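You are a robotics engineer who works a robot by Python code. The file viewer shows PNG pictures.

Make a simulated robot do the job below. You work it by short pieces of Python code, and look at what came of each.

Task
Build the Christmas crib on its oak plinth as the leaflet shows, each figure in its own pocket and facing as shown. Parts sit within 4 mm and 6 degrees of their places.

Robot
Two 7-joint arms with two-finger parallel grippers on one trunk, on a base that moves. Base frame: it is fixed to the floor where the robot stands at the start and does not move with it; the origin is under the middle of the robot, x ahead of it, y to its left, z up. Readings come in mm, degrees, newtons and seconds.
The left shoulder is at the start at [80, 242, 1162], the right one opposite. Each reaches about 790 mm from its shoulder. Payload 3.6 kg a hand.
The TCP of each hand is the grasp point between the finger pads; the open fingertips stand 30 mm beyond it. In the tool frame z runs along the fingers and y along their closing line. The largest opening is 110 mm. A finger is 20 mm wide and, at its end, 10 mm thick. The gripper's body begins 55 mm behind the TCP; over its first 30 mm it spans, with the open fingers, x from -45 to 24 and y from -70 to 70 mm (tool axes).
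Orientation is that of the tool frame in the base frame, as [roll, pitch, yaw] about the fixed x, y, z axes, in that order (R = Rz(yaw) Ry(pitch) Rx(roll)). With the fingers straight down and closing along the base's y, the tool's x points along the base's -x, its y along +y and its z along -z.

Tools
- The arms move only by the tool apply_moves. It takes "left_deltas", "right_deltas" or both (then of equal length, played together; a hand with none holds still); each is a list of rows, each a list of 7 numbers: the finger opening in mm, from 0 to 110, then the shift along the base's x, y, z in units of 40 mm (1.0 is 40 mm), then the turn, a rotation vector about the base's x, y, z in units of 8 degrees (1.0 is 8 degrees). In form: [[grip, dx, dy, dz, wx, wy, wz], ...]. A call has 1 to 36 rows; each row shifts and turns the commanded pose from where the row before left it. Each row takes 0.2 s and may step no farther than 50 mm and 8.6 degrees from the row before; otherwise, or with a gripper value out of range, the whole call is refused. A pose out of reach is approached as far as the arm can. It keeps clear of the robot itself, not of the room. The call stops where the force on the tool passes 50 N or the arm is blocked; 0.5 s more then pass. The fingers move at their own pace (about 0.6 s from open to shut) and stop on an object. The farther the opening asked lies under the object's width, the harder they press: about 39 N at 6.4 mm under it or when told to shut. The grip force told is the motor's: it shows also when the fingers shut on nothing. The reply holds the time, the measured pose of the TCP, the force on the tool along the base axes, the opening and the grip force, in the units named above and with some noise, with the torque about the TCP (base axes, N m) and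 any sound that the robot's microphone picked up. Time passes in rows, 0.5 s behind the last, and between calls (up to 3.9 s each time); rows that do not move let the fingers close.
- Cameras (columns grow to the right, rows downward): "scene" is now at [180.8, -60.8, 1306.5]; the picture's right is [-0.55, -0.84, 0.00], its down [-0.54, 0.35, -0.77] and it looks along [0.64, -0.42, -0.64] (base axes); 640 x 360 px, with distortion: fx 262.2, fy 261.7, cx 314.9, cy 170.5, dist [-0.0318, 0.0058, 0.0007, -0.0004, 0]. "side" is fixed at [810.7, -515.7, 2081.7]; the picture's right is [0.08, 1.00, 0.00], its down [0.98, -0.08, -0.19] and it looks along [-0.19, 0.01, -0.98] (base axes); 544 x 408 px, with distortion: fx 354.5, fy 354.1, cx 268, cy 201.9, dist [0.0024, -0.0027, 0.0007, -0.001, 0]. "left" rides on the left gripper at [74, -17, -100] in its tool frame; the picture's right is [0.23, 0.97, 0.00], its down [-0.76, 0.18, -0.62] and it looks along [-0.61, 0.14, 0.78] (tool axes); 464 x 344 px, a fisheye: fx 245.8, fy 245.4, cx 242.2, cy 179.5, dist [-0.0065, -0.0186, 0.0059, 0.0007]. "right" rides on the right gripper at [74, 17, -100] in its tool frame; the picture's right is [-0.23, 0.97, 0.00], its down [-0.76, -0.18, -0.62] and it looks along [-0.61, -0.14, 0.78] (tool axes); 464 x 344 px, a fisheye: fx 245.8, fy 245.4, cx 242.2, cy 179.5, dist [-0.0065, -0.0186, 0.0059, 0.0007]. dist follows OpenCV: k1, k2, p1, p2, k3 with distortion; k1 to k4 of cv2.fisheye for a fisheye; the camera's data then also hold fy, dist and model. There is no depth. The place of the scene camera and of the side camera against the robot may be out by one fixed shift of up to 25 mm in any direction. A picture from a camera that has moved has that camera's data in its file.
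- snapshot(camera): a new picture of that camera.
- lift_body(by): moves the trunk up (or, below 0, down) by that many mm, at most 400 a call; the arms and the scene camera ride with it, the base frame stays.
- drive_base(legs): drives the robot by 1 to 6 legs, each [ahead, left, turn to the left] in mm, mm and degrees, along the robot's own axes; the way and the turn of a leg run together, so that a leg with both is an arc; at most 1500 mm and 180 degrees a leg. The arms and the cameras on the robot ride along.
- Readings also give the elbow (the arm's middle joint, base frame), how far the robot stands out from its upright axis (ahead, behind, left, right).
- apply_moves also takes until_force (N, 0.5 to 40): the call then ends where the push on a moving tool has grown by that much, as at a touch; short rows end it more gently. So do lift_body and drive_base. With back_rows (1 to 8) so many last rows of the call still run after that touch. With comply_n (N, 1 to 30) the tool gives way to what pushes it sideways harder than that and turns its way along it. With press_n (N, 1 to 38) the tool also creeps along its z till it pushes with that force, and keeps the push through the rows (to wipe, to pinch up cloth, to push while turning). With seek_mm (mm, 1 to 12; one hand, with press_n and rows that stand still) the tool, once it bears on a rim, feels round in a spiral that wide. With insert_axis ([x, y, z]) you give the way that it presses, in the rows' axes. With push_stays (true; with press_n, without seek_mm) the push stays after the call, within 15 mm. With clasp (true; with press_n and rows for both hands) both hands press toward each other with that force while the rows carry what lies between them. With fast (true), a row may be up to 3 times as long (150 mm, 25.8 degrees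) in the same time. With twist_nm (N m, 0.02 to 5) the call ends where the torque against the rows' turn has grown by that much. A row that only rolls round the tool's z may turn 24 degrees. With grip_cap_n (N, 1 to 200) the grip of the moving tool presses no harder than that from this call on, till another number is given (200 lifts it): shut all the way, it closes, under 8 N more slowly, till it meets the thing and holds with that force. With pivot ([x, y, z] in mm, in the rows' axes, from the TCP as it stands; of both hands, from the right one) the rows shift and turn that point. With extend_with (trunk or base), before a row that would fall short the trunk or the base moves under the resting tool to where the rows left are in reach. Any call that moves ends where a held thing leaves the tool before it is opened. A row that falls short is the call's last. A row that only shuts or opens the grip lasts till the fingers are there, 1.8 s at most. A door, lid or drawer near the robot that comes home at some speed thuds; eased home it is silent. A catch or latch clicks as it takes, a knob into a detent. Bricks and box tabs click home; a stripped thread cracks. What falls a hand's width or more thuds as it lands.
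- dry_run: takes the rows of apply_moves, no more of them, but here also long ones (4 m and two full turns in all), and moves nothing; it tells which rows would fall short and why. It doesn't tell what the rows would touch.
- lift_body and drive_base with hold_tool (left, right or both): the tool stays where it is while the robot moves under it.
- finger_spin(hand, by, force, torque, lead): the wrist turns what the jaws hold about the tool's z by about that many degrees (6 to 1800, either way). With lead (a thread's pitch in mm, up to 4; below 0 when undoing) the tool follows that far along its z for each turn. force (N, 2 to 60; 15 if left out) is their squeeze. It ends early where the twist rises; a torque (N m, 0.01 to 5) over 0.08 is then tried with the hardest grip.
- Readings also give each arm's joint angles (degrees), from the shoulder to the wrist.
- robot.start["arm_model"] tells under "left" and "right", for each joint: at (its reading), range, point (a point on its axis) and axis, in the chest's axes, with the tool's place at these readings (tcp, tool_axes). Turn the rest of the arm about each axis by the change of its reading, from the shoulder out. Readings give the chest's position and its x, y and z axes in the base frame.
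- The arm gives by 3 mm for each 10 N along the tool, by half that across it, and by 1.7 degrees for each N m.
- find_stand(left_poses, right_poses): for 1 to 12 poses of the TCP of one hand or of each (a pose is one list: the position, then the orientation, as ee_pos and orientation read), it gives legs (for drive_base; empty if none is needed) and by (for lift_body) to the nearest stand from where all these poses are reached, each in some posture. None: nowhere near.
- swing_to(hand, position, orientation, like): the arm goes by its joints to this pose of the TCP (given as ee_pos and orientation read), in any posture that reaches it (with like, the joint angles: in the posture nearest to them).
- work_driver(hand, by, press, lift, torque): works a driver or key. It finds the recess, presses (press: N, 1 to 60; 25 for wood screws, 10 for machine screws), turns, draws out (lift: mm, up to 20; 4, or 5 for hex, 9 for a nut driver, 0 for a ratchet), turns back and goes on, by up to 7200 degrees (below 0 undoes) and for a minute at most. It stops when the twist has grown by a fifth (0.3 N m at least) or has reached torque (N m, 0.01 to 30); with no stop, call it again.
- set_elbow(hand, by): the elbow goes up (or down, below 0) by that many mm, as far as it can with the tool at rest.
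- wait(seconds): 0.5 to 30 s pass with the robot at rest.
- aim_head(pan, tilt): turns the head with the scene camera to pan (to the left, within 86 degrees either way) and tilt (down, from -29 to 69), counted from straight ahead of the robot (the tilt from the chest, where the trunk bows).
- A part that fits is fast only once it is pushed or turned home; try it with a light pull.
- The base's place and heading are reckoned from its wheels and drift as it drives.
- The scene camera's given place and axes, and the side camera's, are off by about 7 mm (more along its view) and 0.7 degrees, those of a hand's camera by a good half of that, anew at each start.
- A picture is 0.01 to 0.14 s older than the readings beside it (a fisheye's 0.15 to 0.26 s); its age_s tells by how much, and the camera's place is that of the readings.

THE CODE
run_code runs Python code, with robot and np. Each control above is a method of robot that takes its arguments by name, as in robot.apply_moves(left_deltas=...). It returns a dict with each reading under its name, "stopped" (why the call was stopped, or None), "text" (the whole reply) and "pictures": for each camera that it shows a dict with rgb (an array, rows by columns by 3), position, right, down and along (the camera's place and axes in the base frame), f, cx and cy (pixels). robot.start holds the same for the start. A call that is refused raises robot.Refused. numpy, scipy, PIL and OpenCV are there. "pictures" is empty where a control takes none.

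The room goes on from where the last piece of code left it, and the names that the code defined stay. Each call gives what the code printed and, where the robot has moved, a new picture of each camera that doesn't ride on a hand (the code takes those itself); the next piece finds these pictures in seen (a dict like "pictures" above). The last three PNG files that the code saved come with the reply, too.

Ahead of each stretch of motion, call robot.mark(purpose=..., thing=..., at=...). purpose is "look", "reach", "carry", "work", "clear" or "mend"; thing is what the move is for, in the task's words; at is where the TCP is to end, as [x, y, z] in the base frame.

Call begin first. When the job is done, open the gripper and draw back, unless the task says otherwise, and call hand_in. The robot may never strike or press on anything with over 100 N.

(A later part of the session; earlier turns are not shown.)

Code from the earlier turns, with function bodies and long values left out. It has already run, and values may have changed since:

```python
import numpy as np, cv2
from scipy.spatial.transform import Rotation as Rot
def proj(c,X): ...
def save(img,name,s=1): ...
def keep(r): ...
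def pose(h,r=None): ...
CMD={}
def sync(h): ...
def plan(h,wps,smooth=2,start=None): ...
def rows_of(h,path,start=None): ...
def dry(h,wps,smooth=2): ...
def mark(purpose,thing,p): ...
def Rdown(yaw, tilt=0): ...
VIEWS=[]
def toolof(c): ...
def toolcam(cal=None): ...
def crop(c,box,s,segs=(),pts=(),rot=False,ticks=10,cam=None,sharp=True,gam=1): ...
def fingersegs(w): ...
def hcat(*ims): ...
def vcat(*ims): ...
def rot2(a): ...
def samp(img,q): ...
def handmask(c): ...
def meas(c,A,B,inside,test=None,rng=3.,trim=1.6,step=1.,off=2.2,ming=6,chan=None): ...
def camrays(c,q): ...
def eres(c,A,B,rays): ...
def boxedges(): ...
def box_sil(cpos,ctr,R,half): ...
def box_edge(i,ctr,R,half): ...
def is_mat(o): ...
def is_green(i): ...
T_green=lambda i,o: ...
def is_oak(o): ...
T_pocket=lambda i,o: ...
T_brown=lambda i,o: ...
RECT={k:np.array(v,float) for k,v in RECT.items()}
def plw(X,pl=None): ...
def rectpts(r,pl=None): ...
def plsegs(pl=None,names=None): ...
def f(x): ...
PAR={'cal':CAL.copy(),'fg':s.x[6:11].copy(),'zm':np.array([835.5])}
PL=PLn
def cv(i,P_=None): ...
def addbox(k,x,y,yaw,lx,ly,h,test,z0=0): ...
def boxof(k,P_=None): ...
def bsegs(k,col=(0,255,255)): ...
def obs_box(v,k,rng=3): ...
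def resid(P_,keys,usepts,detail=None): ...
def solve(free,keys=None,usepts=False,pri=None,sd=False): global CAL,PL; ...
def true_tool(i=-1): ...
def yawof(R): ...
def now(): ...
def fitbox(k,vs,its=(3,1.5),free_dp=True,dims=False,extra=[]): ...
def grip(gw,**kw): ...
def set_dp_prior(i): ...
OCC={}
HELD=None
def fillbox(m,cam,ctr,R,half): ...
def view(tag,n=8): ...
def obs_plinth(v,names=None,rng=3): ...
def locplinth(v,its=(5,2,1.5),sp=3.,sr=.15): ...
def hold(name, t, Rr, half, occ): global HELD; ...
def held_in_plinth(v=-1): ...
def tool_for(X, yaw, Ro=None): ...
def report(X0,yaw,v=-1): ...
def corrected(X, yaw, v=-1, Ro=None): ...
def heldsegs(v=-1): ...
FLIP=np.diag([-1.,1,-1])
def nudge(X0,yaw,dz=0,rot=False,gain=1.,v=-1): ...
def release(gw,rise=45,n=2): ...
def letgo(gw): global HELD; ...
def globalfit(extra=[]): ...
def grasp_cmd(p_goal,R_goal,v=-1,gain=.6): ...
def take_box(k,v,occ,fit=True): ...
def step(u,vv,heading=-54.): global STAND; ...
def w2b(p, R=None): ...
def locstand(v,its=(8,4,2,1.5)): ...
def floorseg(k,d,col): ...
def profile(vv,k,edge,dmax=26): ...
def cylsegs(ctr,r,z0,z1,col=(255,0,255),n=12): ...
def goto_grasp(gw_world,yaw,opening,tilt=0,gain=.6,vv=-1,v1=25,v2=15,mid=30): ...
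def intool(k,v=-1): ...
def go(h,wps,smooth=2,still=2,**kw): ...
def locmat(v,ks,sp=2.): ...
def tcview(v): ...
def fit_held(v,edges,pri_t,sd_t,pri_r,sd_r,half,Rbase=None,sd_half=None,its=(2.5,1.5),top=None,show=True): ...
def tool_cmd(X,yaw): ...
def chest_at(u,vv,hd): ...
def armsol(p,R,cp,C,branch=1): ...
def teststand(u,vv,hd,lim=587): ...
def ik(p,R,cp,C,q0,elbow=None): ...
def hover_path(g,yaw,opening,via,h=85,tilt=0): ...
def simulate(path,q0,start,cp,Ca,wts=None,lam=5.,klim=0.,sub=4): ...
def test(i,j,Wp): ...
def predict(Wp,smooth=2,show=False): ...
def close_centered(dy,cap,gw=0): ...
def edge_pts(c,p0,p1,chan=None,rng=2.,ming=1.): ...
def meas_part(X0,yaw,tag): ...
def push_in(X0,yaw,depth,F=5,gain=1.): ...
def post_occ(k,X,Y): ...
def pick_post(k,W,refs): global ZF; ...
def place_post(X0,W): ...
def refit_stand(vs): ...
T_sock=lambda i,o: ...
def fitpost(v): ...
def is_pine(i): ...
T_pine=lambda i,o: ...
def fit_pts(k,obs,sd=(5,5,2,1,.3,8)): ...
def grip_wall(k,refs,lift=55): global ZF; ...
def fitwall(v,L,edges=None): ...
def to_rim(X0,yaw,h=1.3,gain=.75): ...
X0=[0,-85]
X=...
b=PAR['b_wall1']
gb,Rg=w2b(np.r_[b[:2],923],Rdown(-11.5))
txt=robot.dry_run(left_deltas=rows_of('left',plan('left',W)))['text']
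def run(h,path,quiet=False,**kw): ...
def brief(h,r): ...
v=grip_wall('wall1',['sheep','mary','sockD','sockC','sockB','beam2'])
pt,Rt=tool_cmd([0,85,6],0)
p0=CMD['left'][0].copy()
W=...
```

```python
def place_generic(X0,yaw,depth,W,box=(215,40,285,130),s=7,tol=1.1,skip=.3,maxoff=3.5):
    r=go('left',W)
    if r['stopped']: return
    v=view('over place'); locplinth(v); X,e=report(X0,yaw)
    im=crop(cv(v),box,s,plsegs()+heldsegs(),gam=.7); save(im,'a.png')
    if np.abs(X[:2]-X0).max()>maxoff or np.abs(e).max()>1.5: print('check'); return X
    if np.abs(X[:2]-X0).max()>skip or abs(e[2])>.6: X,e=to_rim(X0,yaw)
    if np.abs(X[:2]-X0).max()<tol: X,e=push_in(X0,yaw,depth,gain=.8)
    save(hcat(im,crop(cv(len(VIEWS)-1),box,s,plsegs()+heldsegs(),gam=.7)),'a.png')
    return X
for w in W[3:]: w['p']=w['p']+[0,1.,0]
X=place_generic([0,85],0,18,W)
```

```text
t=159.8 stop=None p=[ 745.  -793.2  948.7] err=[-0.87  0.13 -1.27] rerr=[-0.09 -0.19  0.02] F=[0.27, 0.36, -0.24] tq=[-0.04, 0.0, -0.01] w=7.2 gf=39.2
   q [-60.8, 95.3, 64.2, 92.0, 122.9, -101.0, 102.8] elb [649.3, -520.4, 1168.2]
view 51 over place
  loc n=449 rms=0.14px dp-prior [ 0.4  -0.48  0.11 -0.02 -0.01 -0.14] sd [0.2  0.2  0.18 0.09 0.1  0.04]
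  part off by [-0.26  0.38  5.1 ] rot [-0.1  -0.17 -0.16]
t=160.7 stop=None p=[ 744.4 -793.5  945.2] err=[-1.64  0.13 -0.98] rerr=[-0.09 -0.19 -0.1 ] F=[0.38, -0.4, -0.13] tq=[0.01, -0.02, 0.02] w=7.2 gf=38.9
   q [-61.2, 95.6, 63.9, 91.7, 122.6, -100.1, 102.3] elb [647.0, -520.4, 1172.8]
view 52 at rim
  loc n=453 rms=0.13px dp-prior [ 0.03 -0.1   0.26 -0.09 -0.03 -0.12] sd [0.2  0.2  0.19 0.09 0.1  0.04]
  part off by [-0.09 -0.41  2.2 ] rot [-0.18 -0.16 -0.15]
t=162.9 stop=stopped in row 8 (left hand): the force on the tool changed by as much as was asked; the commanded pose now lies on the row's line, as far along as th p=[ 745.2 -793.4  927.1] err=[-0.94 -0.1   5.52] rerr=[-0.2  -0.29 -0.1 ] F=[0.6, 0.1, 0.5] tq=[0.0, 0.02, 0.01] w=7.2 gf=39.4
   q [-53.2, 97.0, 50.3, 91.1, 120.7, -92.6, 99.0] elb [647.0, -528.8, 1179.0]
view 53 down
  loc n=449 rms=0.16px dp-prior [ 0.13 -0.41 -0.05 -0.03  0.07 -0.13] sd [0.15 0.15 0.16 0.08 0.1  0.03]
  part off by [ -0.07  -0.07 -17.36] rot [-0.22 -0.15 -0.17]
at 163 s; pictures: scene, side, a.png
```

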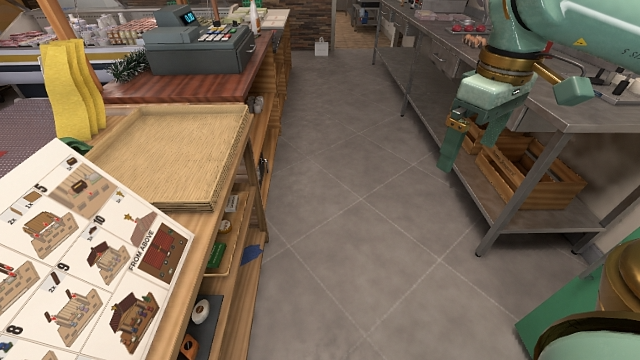

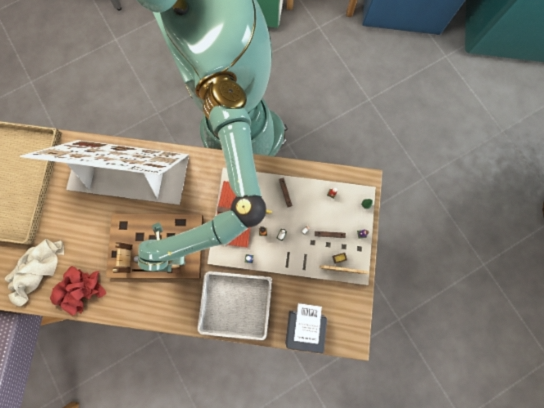

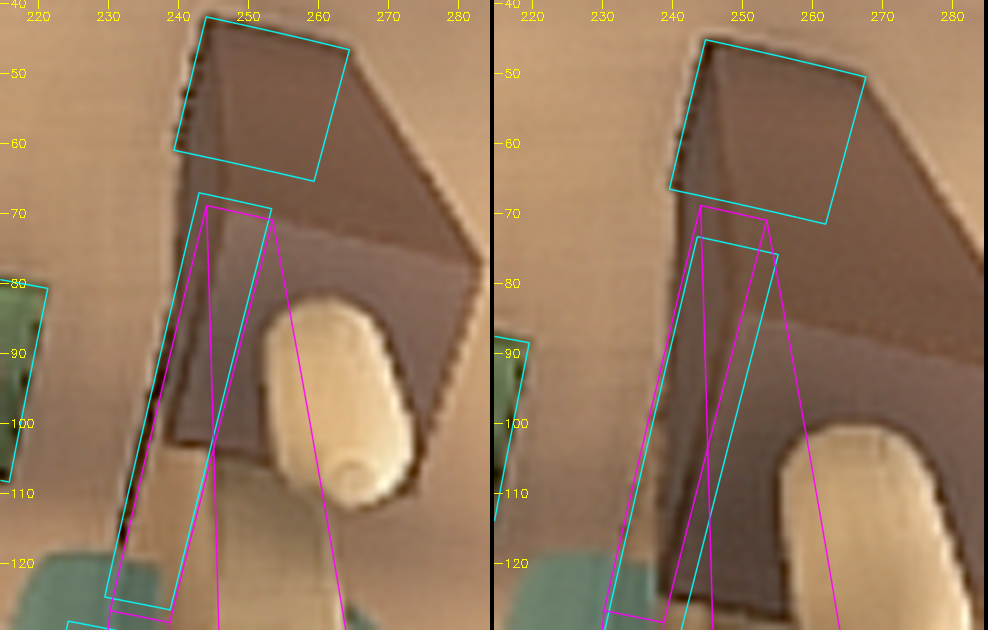

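```python
OCC['wL']=[(np.array([0,85,46.]),np.eye(3),np.array([28,5,47.]))]
p0=CMD['left'][0].copy()
b=PAR['b_back']; gb,Rg=w2b(np.r_[b[:2],923]+rot2(78.5)@[-19,0,0],Rdown(78.5))
mark('clear','side wall',p0+[0,0,85]); letgo(24)
W=[dict(p=p0+[0,0,20],v=15),dict(p=p0+[0,0,85],v=30),dict(p=p0+[5,70,100],g=28),dict(p=[765,-520,1020],R=Rdown(15)),dict(p=gb+[-12,-45,75],R=Rdown(70)),dict(p=gb+[0,0,60],R=Rg,v=30),dict(p=gb+[0,0,30],v=28),dict(p=gb,v=15)]
o=predict(W); txt=robot.dry_run(left_deltas=rows_of('left',plan('left',W)))['text']; print(txt)
if txt.startswith('every'):
    mark('reach','back wall',gb); r=go('left',W)
    v=view('at back wall'); locmat(v,['sockD','sockC','sockB','beam2'])
    intool('back'); save(crop(cv(v),(0,0,464,260),3,sum([bsegs(k) for k in('back','sockD','sockB','beam2','joseph')],[])),'a.png')
```

```text
t=163.5 stop=None p=[ 746.1 -792.9  925.7] err=[-0.04  0.4  -1.4 ] rerr=[-0.08 -0.09  0.1 ] F=[0.24, -0.03, 0.83] tq=[0.05, 0.0, 0.01] w=24.0 gf=0.1
   q [-53.2, 96.9, 50.2, 91.1, 120.7, -92.6, 99.2] elb [647.4, -526.0, 1177.7]
  predict: arm-leaflet 227 hand-leaflet 141 lowest elbow 1066 miss 0.0 end q [ -35.   56.  106.   44.   79. -131.  104.] [ 557. -378. 1066.]
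every row is in reach
t=169.3 stop=None p=[ 813.  -253.6  922.4] err=[-1.99  0.92 -0.6 ] rerr=[ 0.04 -0.31 -0.06] F=[0.08, 0.28, -0.37] tq=[0.02, 0.01, 0.01] w=28.0 gf=0.1
   q [-42.8, 54.6, 100.9, 45.5, 89.3, -127.0, 105.5] elb [544.6, -363.8, 1074.9]
view 54 at back wall
  locmat 54 [71, 69, 60, 263] [-0.72  0.34  0.59  0.02 -0.48 -0.12] sd [0.38 0.26 0.46]
  underside in tool [-18.79  -1.2   87.21] rot [0.79 0.23 0.26] tcp [ 813.15 -256.09  923.63]
at 169 s; pictures: scene, side, a.png
```

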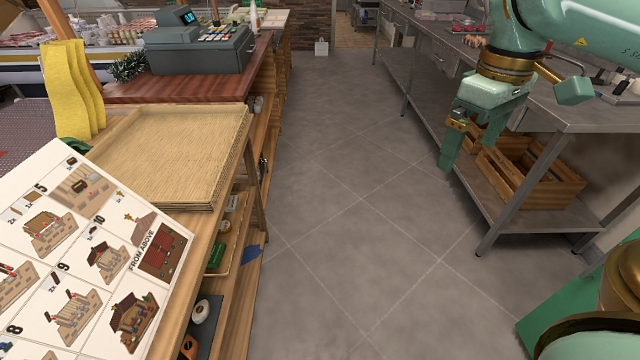

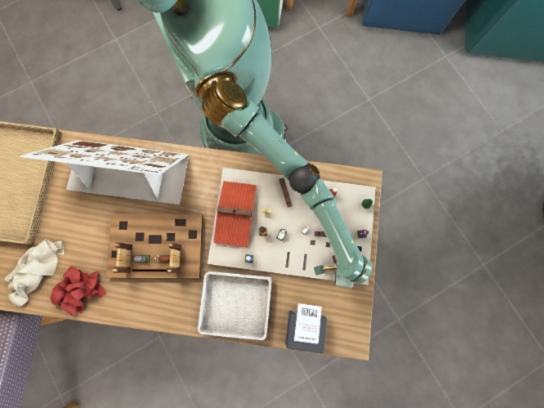

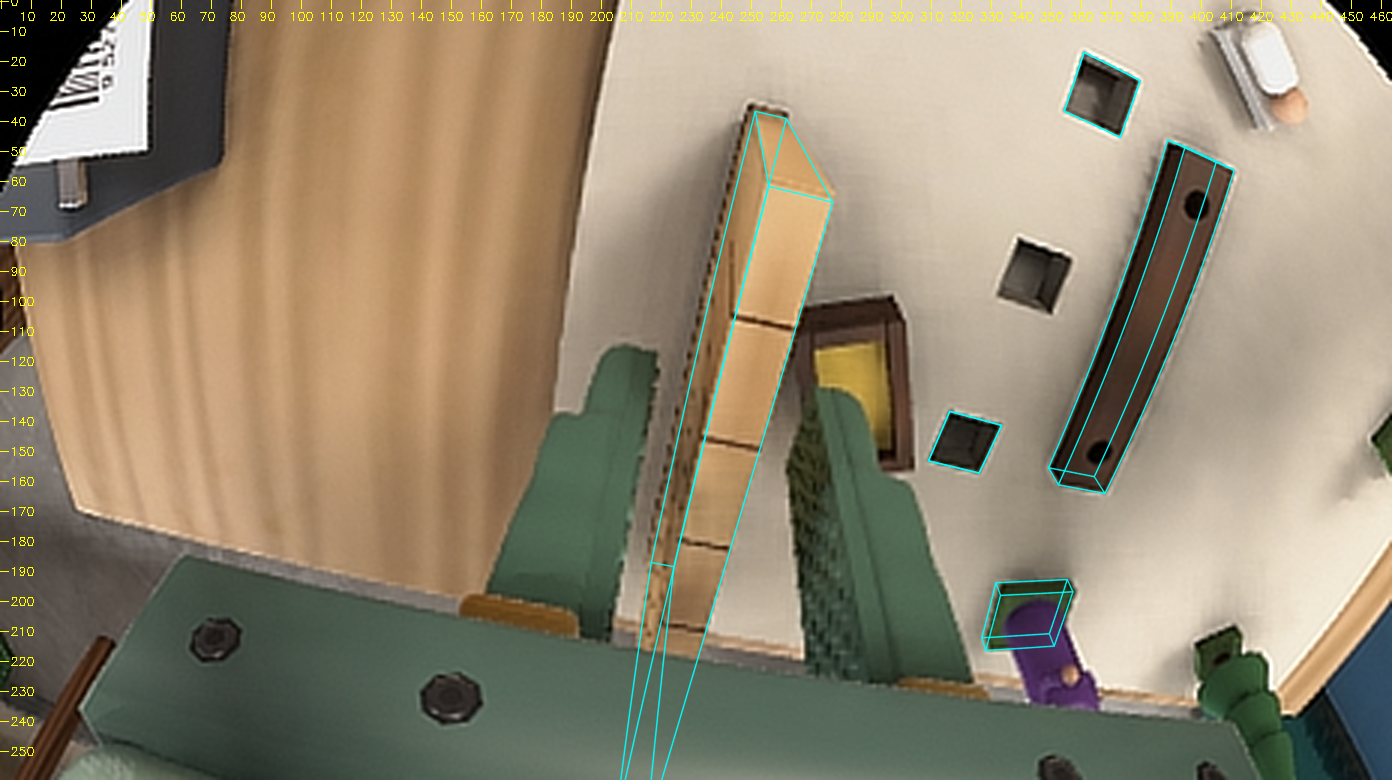

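```python
mark('carry','back wall',w2b(plw([40,19,80])))
v=grip_wall('back',['sockD','sockC','sockB','beam2'],lift=50)
save(hcat(crop(cv(v),(200,20,295,225),5.5,heldsegs()),crop(cv(v),(200,20,295,225),5.5)),'a.png')
```

```text
t=170.2 stop=None p=[ 814.7 -254.8  923.1] err=[-2.45  0.16  0.1 ] rerr=[ 0.04 -0.31 -0.06] F=[-0.13, 0.43, 0.0] tq=[-0.01, -0.02, -0.04] w=7.3 gf=38.9
   q [-42.8, 55.1, 100.8, 44.6, 88.9, -126.4, 104.9] elb [550.0, -363.7, 1073.8]
view 55 back gripped
  locmat 55 [71, 68, 60, 262] [-0.48 -0.01  0.56  0.03 -0.42 -0.13] sd [0.37 0.27 0.46]
ZF 98.8646610105219 [-18.67   1.02  98.93] [0.73 0.23 0.  ]
t=171.5 stop=None p=[ 816.6 -255.4  971.2] err=[-0.55 -0.44 -1.8 ] rerr=[ 0.04 -0.31 -0.06] F=[0.6, 0.3, -0.5] tq=[-0.01, 0.01, 0.0] w=7.2 gf=39.1
   q [-48.6, 57.4, 108.2, 45.9, 95.5, -136.1, 111.8] elb [553.0, -363.1, 1097.9]
view 56 back lifted
at 172 s; pictures: scene, side, a.png
```

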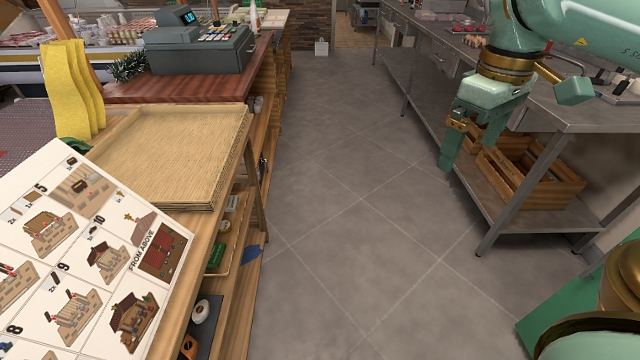

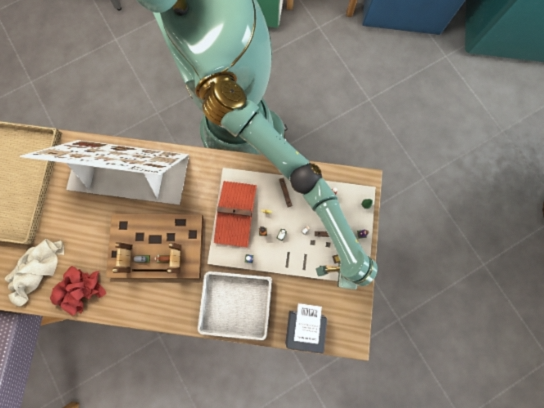

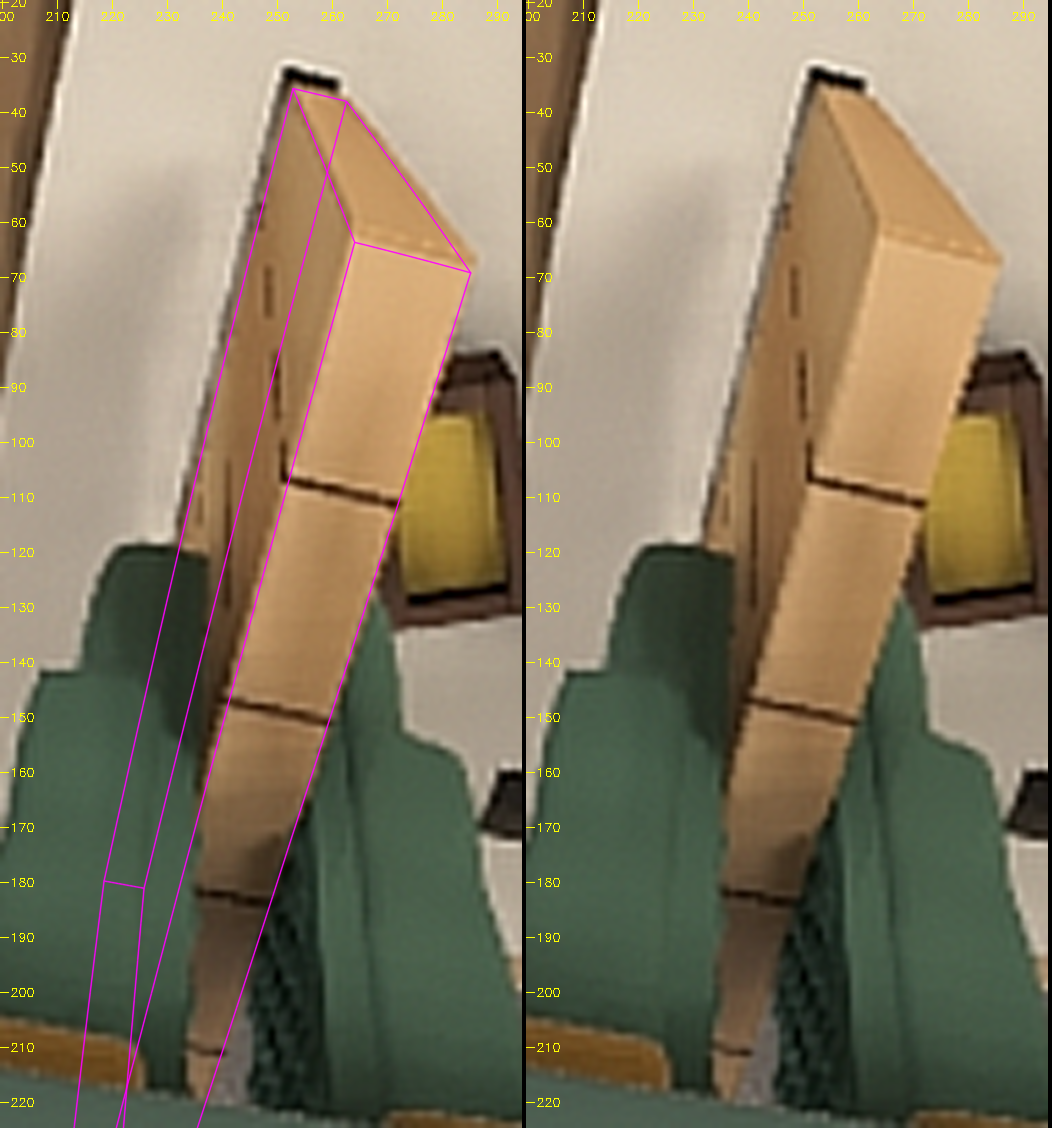

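```python
import inspect
E=[((-1,-1,0),(-1,1,0),.15,.85,[1,0,-1]),((-1,-1,0),(1,-1,0),.03,.5,[1,0,-1]),((-1,1,0),(-1,1,2),.05,.95,[1,0,-1]),((-1,1,2),(1,1,2),.2,.35,[1,-1,0]),((-1,-1,2),(-1,1,2),.15,.85,[1,1,1])]
fitwall(56,143.6,edges=E)
save(hcat(crop(cv(56),(150,0,330,344),3,heldsegs(),gam=.7),crop(cv(56),(150,0,330,344),3,[],gam=.7)),'a.png')
```

```text
held t [-17.86  -0.42  98.93] rot [-0.17  0.39 -0.47] size [143.6    7.65 109.99] sd [0.08 0.15 0.25 0.13 0.09 0.15 0.   0.06 0.47] res [(8, -0.02, 0.07), (81, -0.01, 0.23), (36, -0.19, 0.23), (45, 0.1, 0.21), (16, 0.08, 0.12)]
at 172 s; pictures: a.png
```

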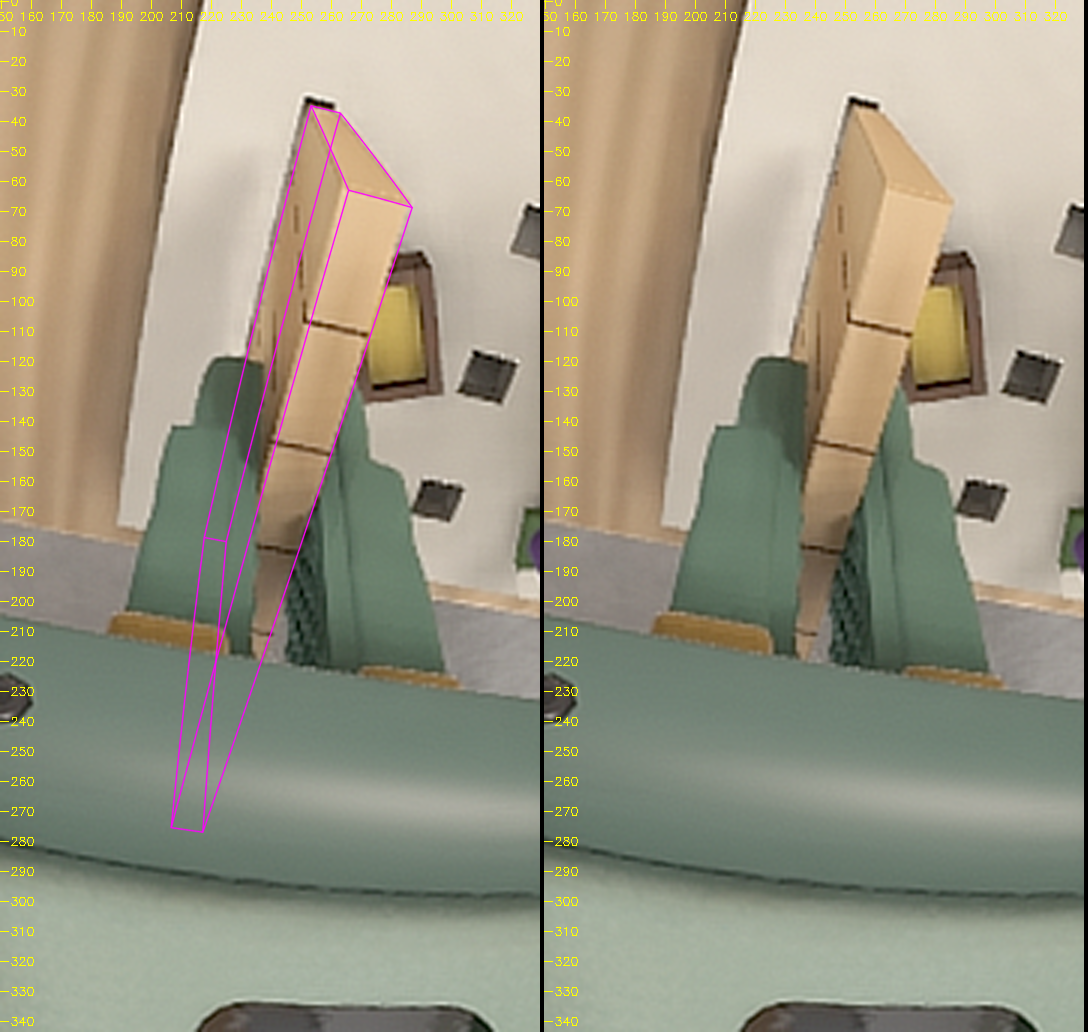

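```python
print(RECT)
print({k:(np.round(o[0],1),np.round(o[2],1)) if not isinstance(o,list) else len(o) for k,o in OCC.items()})
pt,Rt=tool_cmd([40,0,6],-90); print(pt,np.degrees(Rot.from_matrix(Rt).as_euler('xyz')))
W=[dict(p=[805,-330,1010],R=Rdown(60),v=40),dict(p=[790,-520,1030],R=Rdown(5),v=40),dict(p=[785,-700,1085],R=Rdown(-55),v=40),dict(p=pt+[0,20,135],R=Rt,v=40),dict(p=pt+[0,0,115],v=30),dict(p=pt+[0,0,25],v=25),dict(p=pt,v=12)]
o=predict(W,show=True)
print(dry('left',W) if 'dry' in globals() else '')
```

```text
{'hBL': array([40. , 85. , 16.5, 16.5]), 'hFL': array([-40. ,  85. ,  16.5,  16.5]), 'hBR': array([ 40. , -85. ,  16.5,  16.5]), 'hFR': array([-40. , -85. ,  16.5,  16.5]), 'sB': array([ 40. ,   0. ,   8.6, 144.6]), 'sL': array([ 0. , 85. , 54.6,  8.6]), 'sR': array([  0. , -85. ,  54.6,   8.6]), 'ox': array([ 1. , 38. , 25.9, 55.8]), 'donkey': array([  1. , -38. ,  25.9,  49.8]), 'manger': array([-67. ,   0. ,  29.8,  45.7]), 'mary': array([-75. ,  54. ,  29.8,  29.8]), 'joseph': array([-75. , -54. ,  29.8,  29.8]), 'shepherd': array([-85.3, 130. ,  29.8,  29.8]), 'sheep': array([-127. ,   85. ,   25.8,   39.8]), 'king': array([-115. , -115. ,   29.8,   29.8]), 'tree': array([ -15. , -135. ,   23.8,   23.8])}
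{'ox': 1, 'donkey': 1, 'pBR': 1, 'pFR': 1, 'pBL': 1, 'pFL': 1, 'wR': 1, 'wL': 1}
[ 782.47 -863.42  950.13] [179.83   0.39  86.34]
[ -48.   57.  107.   49.   98. -139.  114.] [ 550. -359. 1093.] 0.0 270
[ -48.   55.  105.   58.  107. -146.  119.] [ 543. -354. 1088.] 0.0 270
[ -51.   53.  103.   66.  118. -150.  124.] [ 535. -347. 1090.] 0.0 270
[ -53.   52.  101.   72.  125. -151.  124.] [ 532. -343. 1094.] 0.0 270
[ -54.   52.   99.   77.  129. -152.  123.] [ 532. -343. 1095.] 0.0 270
[ -54.   53.   97.   81.  132. -152.  121.] [ 535. -345. 1096.] 0.0 270
[ -54.   54.   95.   85.  134. -152.  119.] [ 540. -348. 1097.] 0.0 270
[ -54.   56.   94.   88.  137. -153.  116.] [ 546. -353. 1099.] 0.0 270
[ -53.   57.   92.   90.  138. -153.  114.] [ 553. -360. 1100.] 0.0 270
[ -52.   60.   90.   92.  140. -154.  111.] [ 562. -368. 1102.] 0.0 270
[ -51.   62.   89.   93.  142. -154.  108.] [ 572. -378. 1106.] 0.0 270
[ -50.   65.   87.   94.  144. -155.  104.] [ 582. -389. 1111.] 0.0 270
[ -49.   68.   86.   94.  145. -155.  100.] [ 592. -400. 1117.] 0.0 269
[ -47.   71.   84.   94.  147. -156.   96.] [ 602. -414. 1123.] 0.0 268
[ -45.   74.   82.   93.  148. -156.   91.] [ 611. -428. 1130.] 0.0 266
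[ -43.   78.   79.   92.  148. -155.   85.] [ 620. -443. 1138.] 0.0 264
[ -41.   81.   75.   90.  148. -152.   78.] [ 628. -458. 1148.] 0.0 261
[ -39.   85.   72.   89.  146. -149.   69.] [ 634. -474. 1160.] 0.0 257
[ -40.   90.   70.   86.  144. -143.   59.] [ 640. -491. 1175.] 0.0 254
[ -42.   94.   68.   83.  142. -136.   48.] [ 644. -511. 1189.] 0.0 248
[ -45.   99.   68.   80.  140. -131.   38.] [ 647. -533. 1202.] 0.0 242
[ -48.  104.   69.   76.  140. -127.   28.] [ 648. -558. 1212.] 0.0 234
[ -52.  109.   70.   72.  139. -123.   20.] [ 648. -583. 1218.] 0.0 225
[ -55.  111.   70.   69.  137. -119.   15.] [ 647. -600. 1217.] 0.0 217
[ -58.  112.   70.   69.  135. -114.   13.] [ 648. -605. 1210.] 0.0 213
[ -61.  111.   70.   70.  132. -110.   11.] [ 649. -603. 1202.] 0.0 212
[ -64.  111.   69.   70.  130. -105.    8.] [ 650. -603. 1196.] 0.0 210
[ -64.  111.   65.   71.  129. -100.    6.] [ 650. -605. 1194.] 0.0 209
[-64. 112.  62.  71. 129. -96.   4.] [ 650. -606. 1193.] 0.0 208
[-64. 112.  61.  70. 128. -94.   3.] [ 650. -608. 1192.] 0.0 207
[-64. 112.  60.  70. 128. -93.   3.] [ 650. -608. 1192.] 0.0 207
  predict: arm-leaflet 207 hand-leaflet 211 lowest elbow 1088 miss 0.0 end q [-64. 112.  60.  70. 128. -93.   3.] [ 650. -608. 1192.]
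31 rows every row is in reach
None
at 172 s; pictures: scene, side
```

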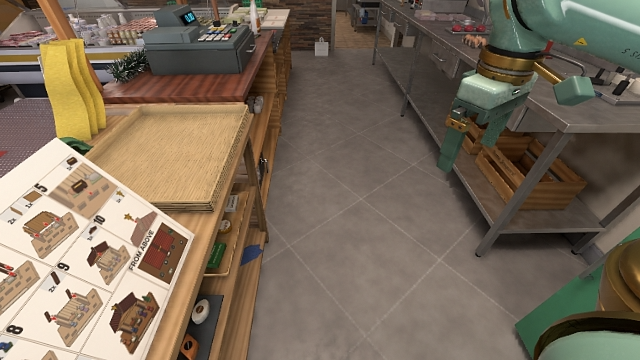

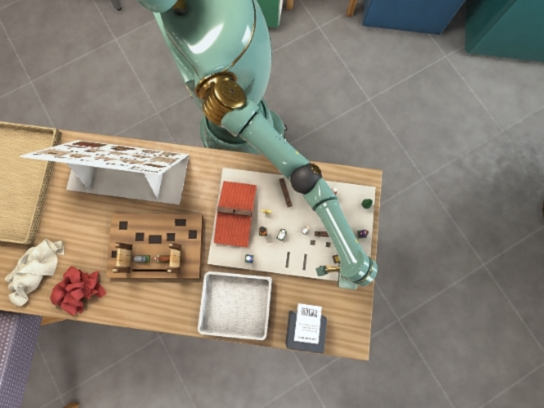

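```python
mark('carry','back wall',pt-[0,0,24])
r=go('left',W)
v=view('back over slot'); locplinth(v); X,e=report([40,0],-90)
save(hcat(crop(cv(v),(150,0,330,230),4,plsegs()+heldsegs(),gam=.7),crop(cv(v),(225,10,285,70),12,[],gam=.7)),'a.png')
```

```text
t=178.3 stop=None p=[ 782.5 -863.8  949. ] err=[ 0.03 -0.38 -1.13] rerr=[-0.2   0.09  0.06] F=[0.15, 0.02, -0.49] tq=[0.0, -0.01, 0.02] w=7.2 gf=38.8
   q [-55.5, 115.5, 43.7, 69.3, 133.9, -85.7, -2.0] elb [645.1, -615.3, 1217.4]
view 57 back over slot
  loc n=354 rms=0.12px dp-prior [-1.33 -0.56 -0.24 -0.07 -0.08  0.07] sd [0.29 0.31 0.54 0.13 0.14 0.07]
  part off by [-1.52 -2.05  4.88] rot [-0.19  0.02  0.18]
at 178 s; pictures: scene, side, a.png
```

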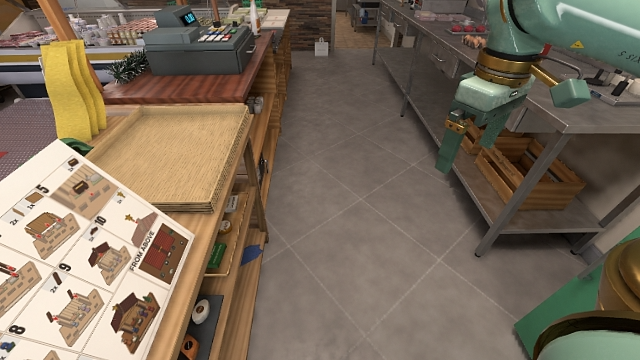

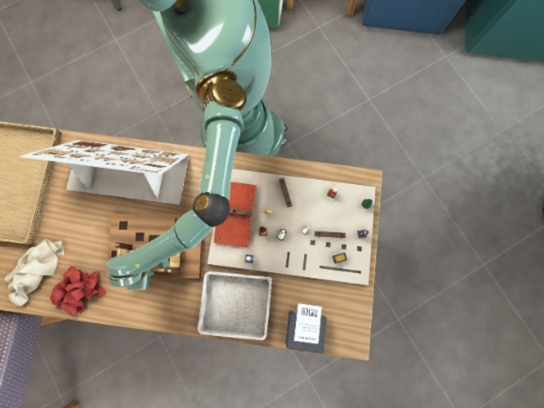

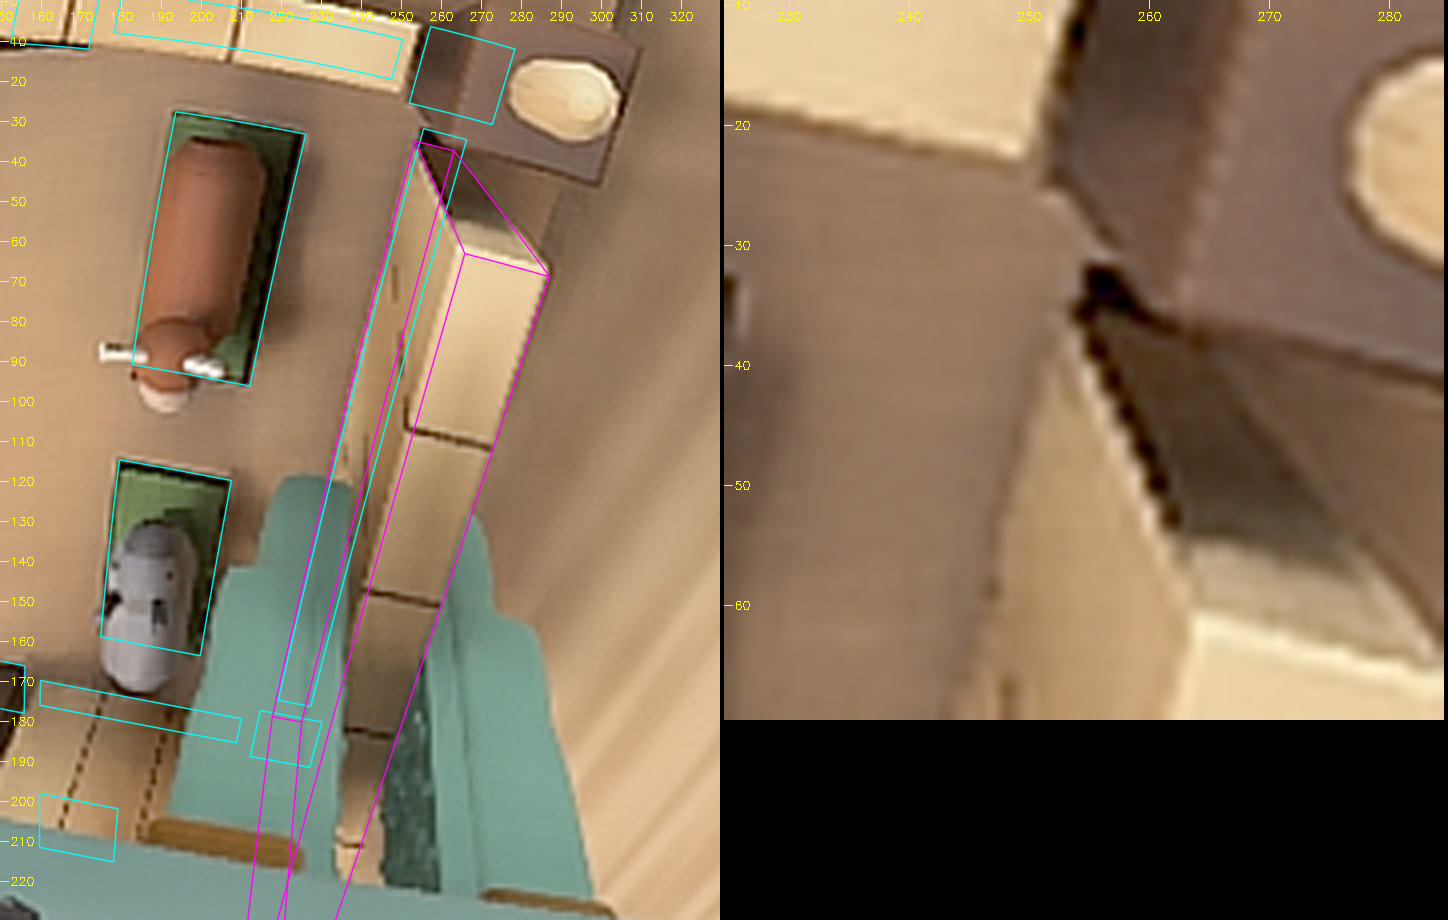

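```python
save(hcat(crop(cv(56),(235,20,305,120),8,[],gam=.7,sharp=False),crop(cv(57),(235,20,305,120),8,[],gam=.7,sharp=False)),'a.png')
Hs=HELD
E2=[((-1,-1,0),(1,-1,0),.03,.5,[1,0,-1]),((-1,-1,0),(-1,-1,2),.1,.7,[1,1,1]),((-1,1,2),(1,1,2),.04,.35,[1,1,1]),((-1,-1,2),(-1,1,2),.15,.85,[1,1,1]),((-1,-1,2),(1,-1,2),.04,.25,[1,1,1])]
fitwall(57,143.6,edges=E2); H2=HELD; HELD=Hs
fitwall(56,143.6,edges=E2); HELD=Hs
```

```text
held t [-17.89   0.07  98.9 ] rot [ 0.19  0.01 -0.09] size [143.6    7.84 110.37] sd [0.29 0.13 0.25 0.08 0.16 0.14 0.   0.06 0.53] res [(81, -0.05, 0.18), (13, 0.07, 0.07), (93, -0.23, 0.68), (16, 0.01, 0.08), (76, 0.02, 0.14)]
  held t [-17.19  -0.16  98.88] rot [ 0.14  0.61 -0.13] size [143.6    7.8  111.18] sd [0.35 0.13 0.26 0.11 0.2  0.13 0.   0.07 0.78] res [(81, -0.0, 0.11), (13, -0.1, 0.4), (103, -0.06, 0.23), (17, 0.05, 0.11), (76, 0.0, 0.2)]
at 178 s; pictures: a.png
```

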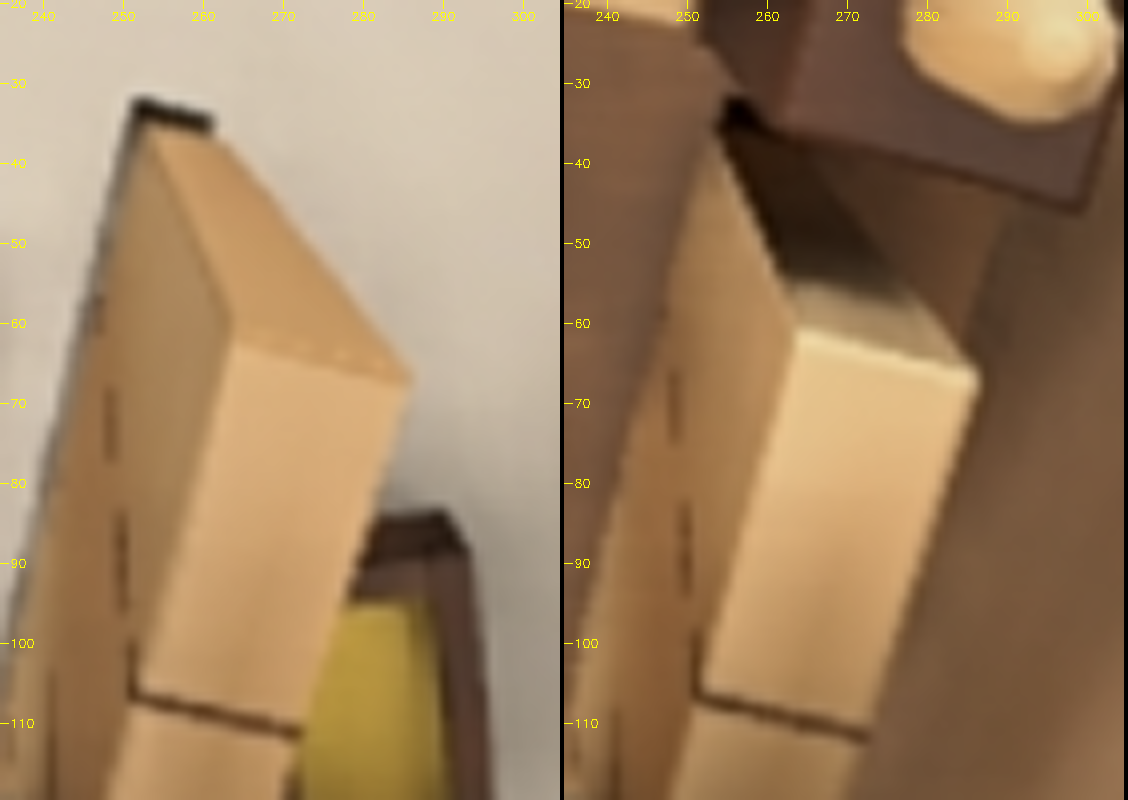

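```python
hold('back',[-17.8,-0.08,98.93],FLIP@Rot.from_rotvec(np.radians([.12,.35,-.12])).as_matrix(),[71.8,3.85,55],[([0,0,55],[72.8,5,56])])
X,e=report([40,0],-90)
X,e=to_rim([40,0],-90,gain=.85)
v=len(VIEWS)-1
save(hcat(crop(cv(v),(150,0,330,230),4,plsegs()+heldsegs(),gam=.7),crop(cv(v),(225,10,285,90),11,[],gam=.6)),'a.png')
```

```text
part off by [-1.18 -1.99  4.88] rot [-0.23 -0.27  0.53]
t=179.2 stop=None p=[ 781.5 -863.1  945.4] err=[-2.09 -1.29 -1.15] rerr=[0.01 0.17 0.01] F=[0.14, 0.0, -1.37] tq=[0.05, -0.01, 0.04] w=7.2 gf=38.9
   q [-55.9, 115.4, 43.7, 69.2, 133.7, -85.4, -2.9] elb [644.7, -613.2, 1213.1]
view 58 at rim
  loc n=343 rms=0.12px dp-prior [ 0.1   0.23 -0.12 -0.03 -0.09  0.15] sd [0.28 0.29 0.55 0.12 0.15 0.07]
  part off by [0.   0.24 0.67] rot [-0.08 -0.28  0.06]
at 179 s; pictures: scene, side, a.png
```

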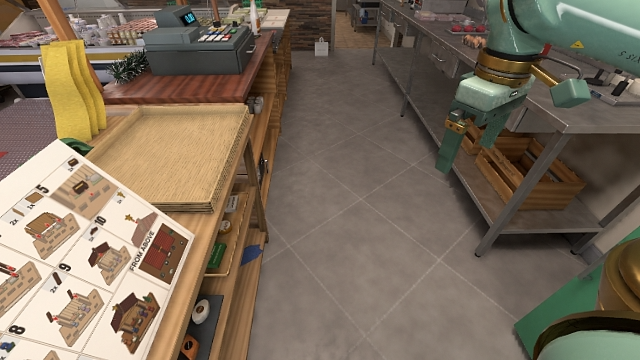

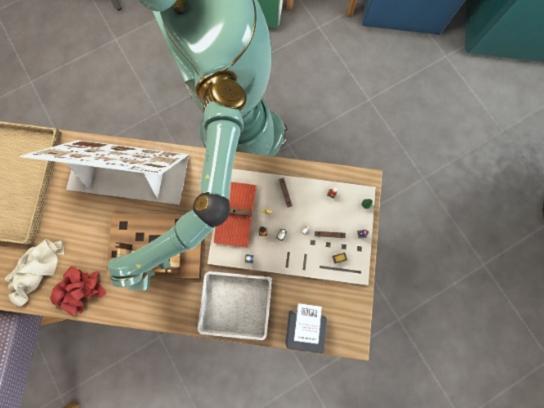

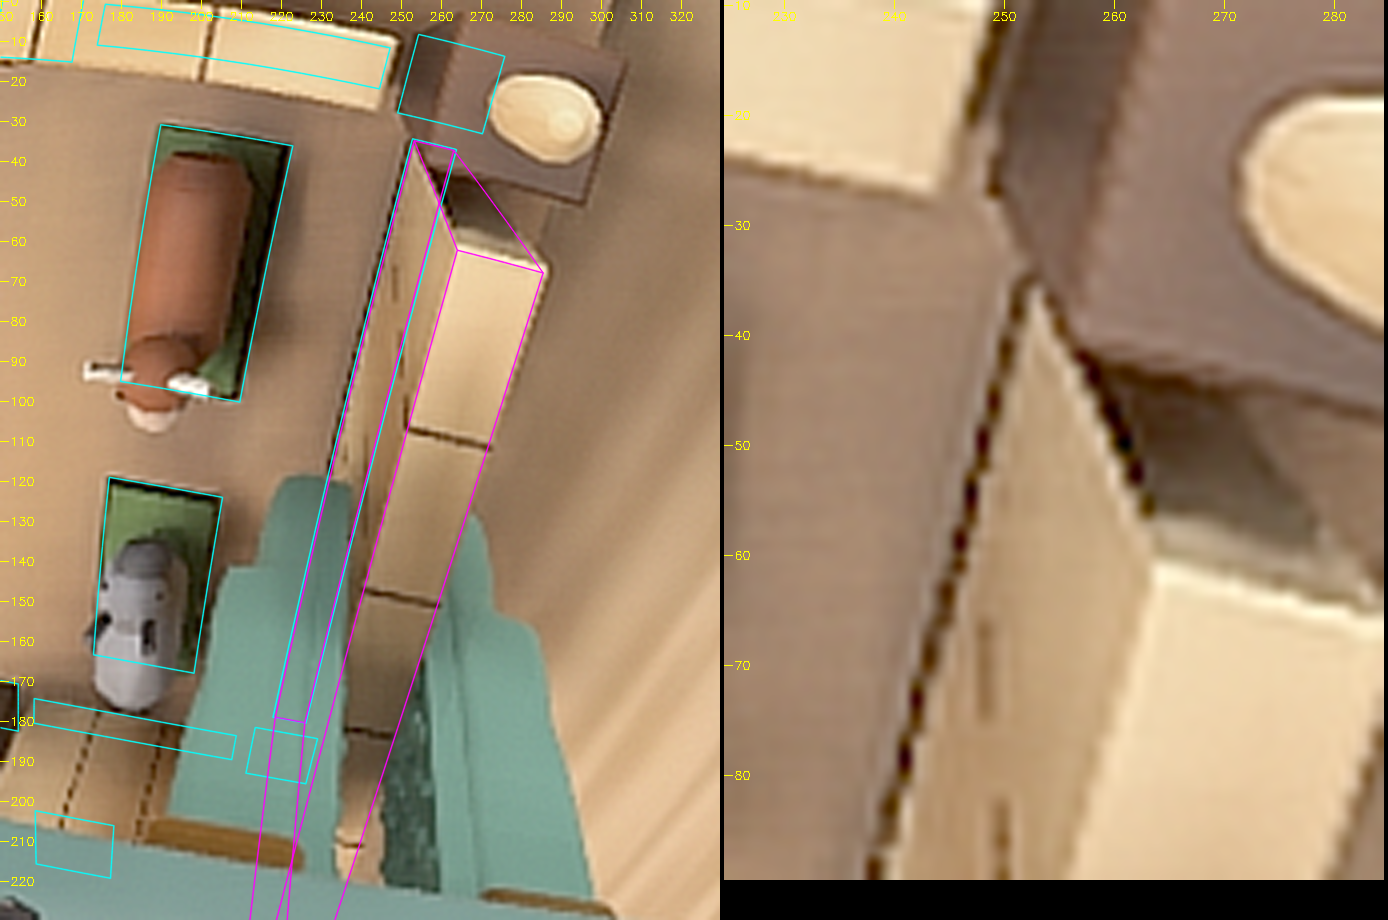

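```python
X,e=push_in([40,0],-90,18,gain=.5)
v=len(VIEWS)-1
save(crop(cv(v),(120,0,340,230),4,plsegs()+heldsegs(),gam=.7),'a.png')
```

```text
t=181.3 stop=stopped in row 7 (left hand): the force on the tool changed by as much as was asked; the commanded pose now lies on the row's line, as far along as th p=[ 782.2 -862.3  926.3] err=[-1.38 -0.37  2.42] rerr=[0.01 0.17 0.01] F=[0.2, 0.3, -1.0] tq=[0.04, 0.08, 0.01] w=7.2 gf=38.7
   q [-58.9, 115.7, 43.8, 68.5, 133.1, -82.1, -4.6] elb [648.4, -621.0, 1206.7]
view 59 down
  loc n=330 rms=0.12px dp-prior [ 0.48 -0.43  0.   -0.09 -0.06  0.13] sd [0.27 0.28 0.51 0.12 0.14 0.09]
  part off by [  0.19   0.69 -17.47] rot [-0.16 -0.2   0.06]
at 181 s; pictures: scene, side, a.png
```

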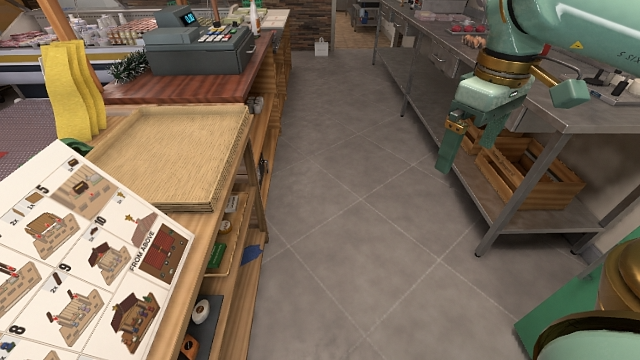

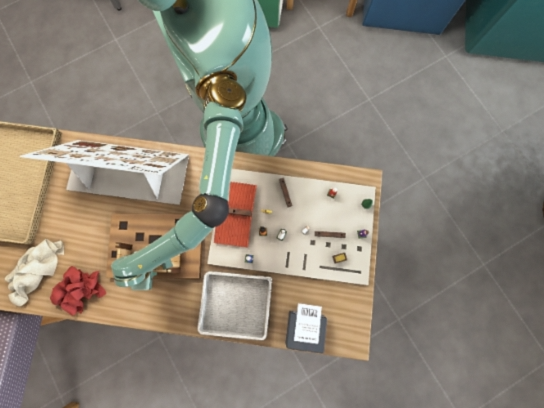

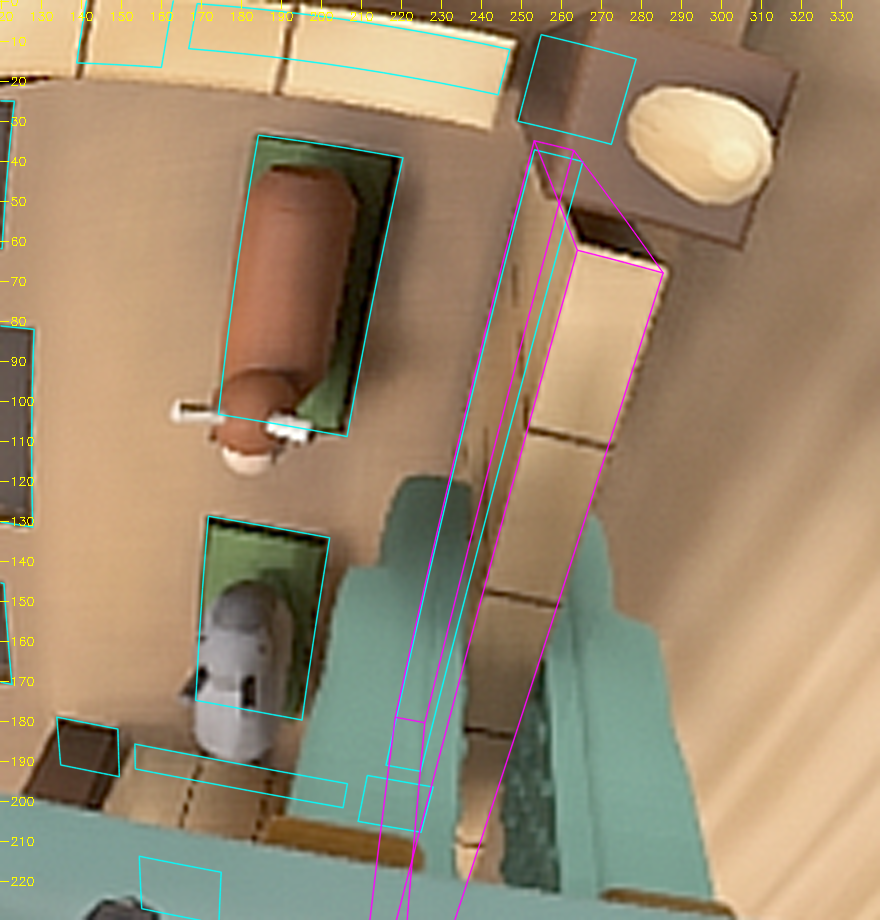

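```python
def around(v,X,r=35,s=6,segs=(),gam=.8,sharp=True):
    q=proj(cv(v),np.array(X,float))[0]; return crop(cv(v),(q[0]-r,q[1]-r,q[0]+r,q[1]+r),s,segs,gam=gam,sharp=sharp)
def vis(X,m=15):
    out=[]
    for v in range(len(VIEWS)):
        c=cv(v); d=np.array(X,float)-c['position']
        if d@c['along']<20: continue
        q=proj(c,np.array(X,float))[0]
        if m<q[0]<464-m and m<q[1]<190: out.append((v,VIEWS[v]['tag'],int(np.linalg.norm(d)),np.round(q).astype(int).tolist()))
    return out
for x in vis([781,-238,846]): print(x)
save(vcat(hcat(*[around(v,[781,-238,846],40,5) for v in (37,38,42)]),hcat(*[around(v,[781,-238,846],40,5) for v in (48,54,56)])),'a.png')
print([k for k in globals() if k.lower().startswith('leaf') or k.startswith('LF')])
import os; print(os.listdir('.'))
```

```text
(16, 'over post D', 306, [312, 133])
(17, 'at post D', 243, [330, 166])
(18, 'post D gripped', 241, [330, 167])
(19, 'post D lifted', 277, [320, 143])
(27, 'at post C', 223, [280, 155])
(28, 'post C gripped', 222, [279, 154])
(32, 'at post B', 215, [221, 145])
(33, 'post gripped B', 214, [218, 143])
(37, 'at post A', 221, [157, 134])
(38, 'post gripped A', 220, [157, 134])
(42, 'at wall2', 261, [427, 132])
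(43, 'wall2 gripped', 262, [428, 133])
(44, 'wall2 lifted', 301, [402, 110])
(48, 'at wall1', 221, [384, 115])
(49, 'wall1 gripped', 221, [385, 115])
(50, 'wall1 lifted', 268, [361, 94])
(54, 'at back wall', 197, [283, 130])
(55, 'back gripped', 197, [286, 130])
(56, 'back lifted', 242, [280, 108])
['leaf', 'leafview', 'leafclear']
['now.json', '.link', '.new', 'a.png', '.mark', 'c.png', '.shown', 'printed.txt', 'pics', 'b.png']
at 181 s; pictures: a.png
```

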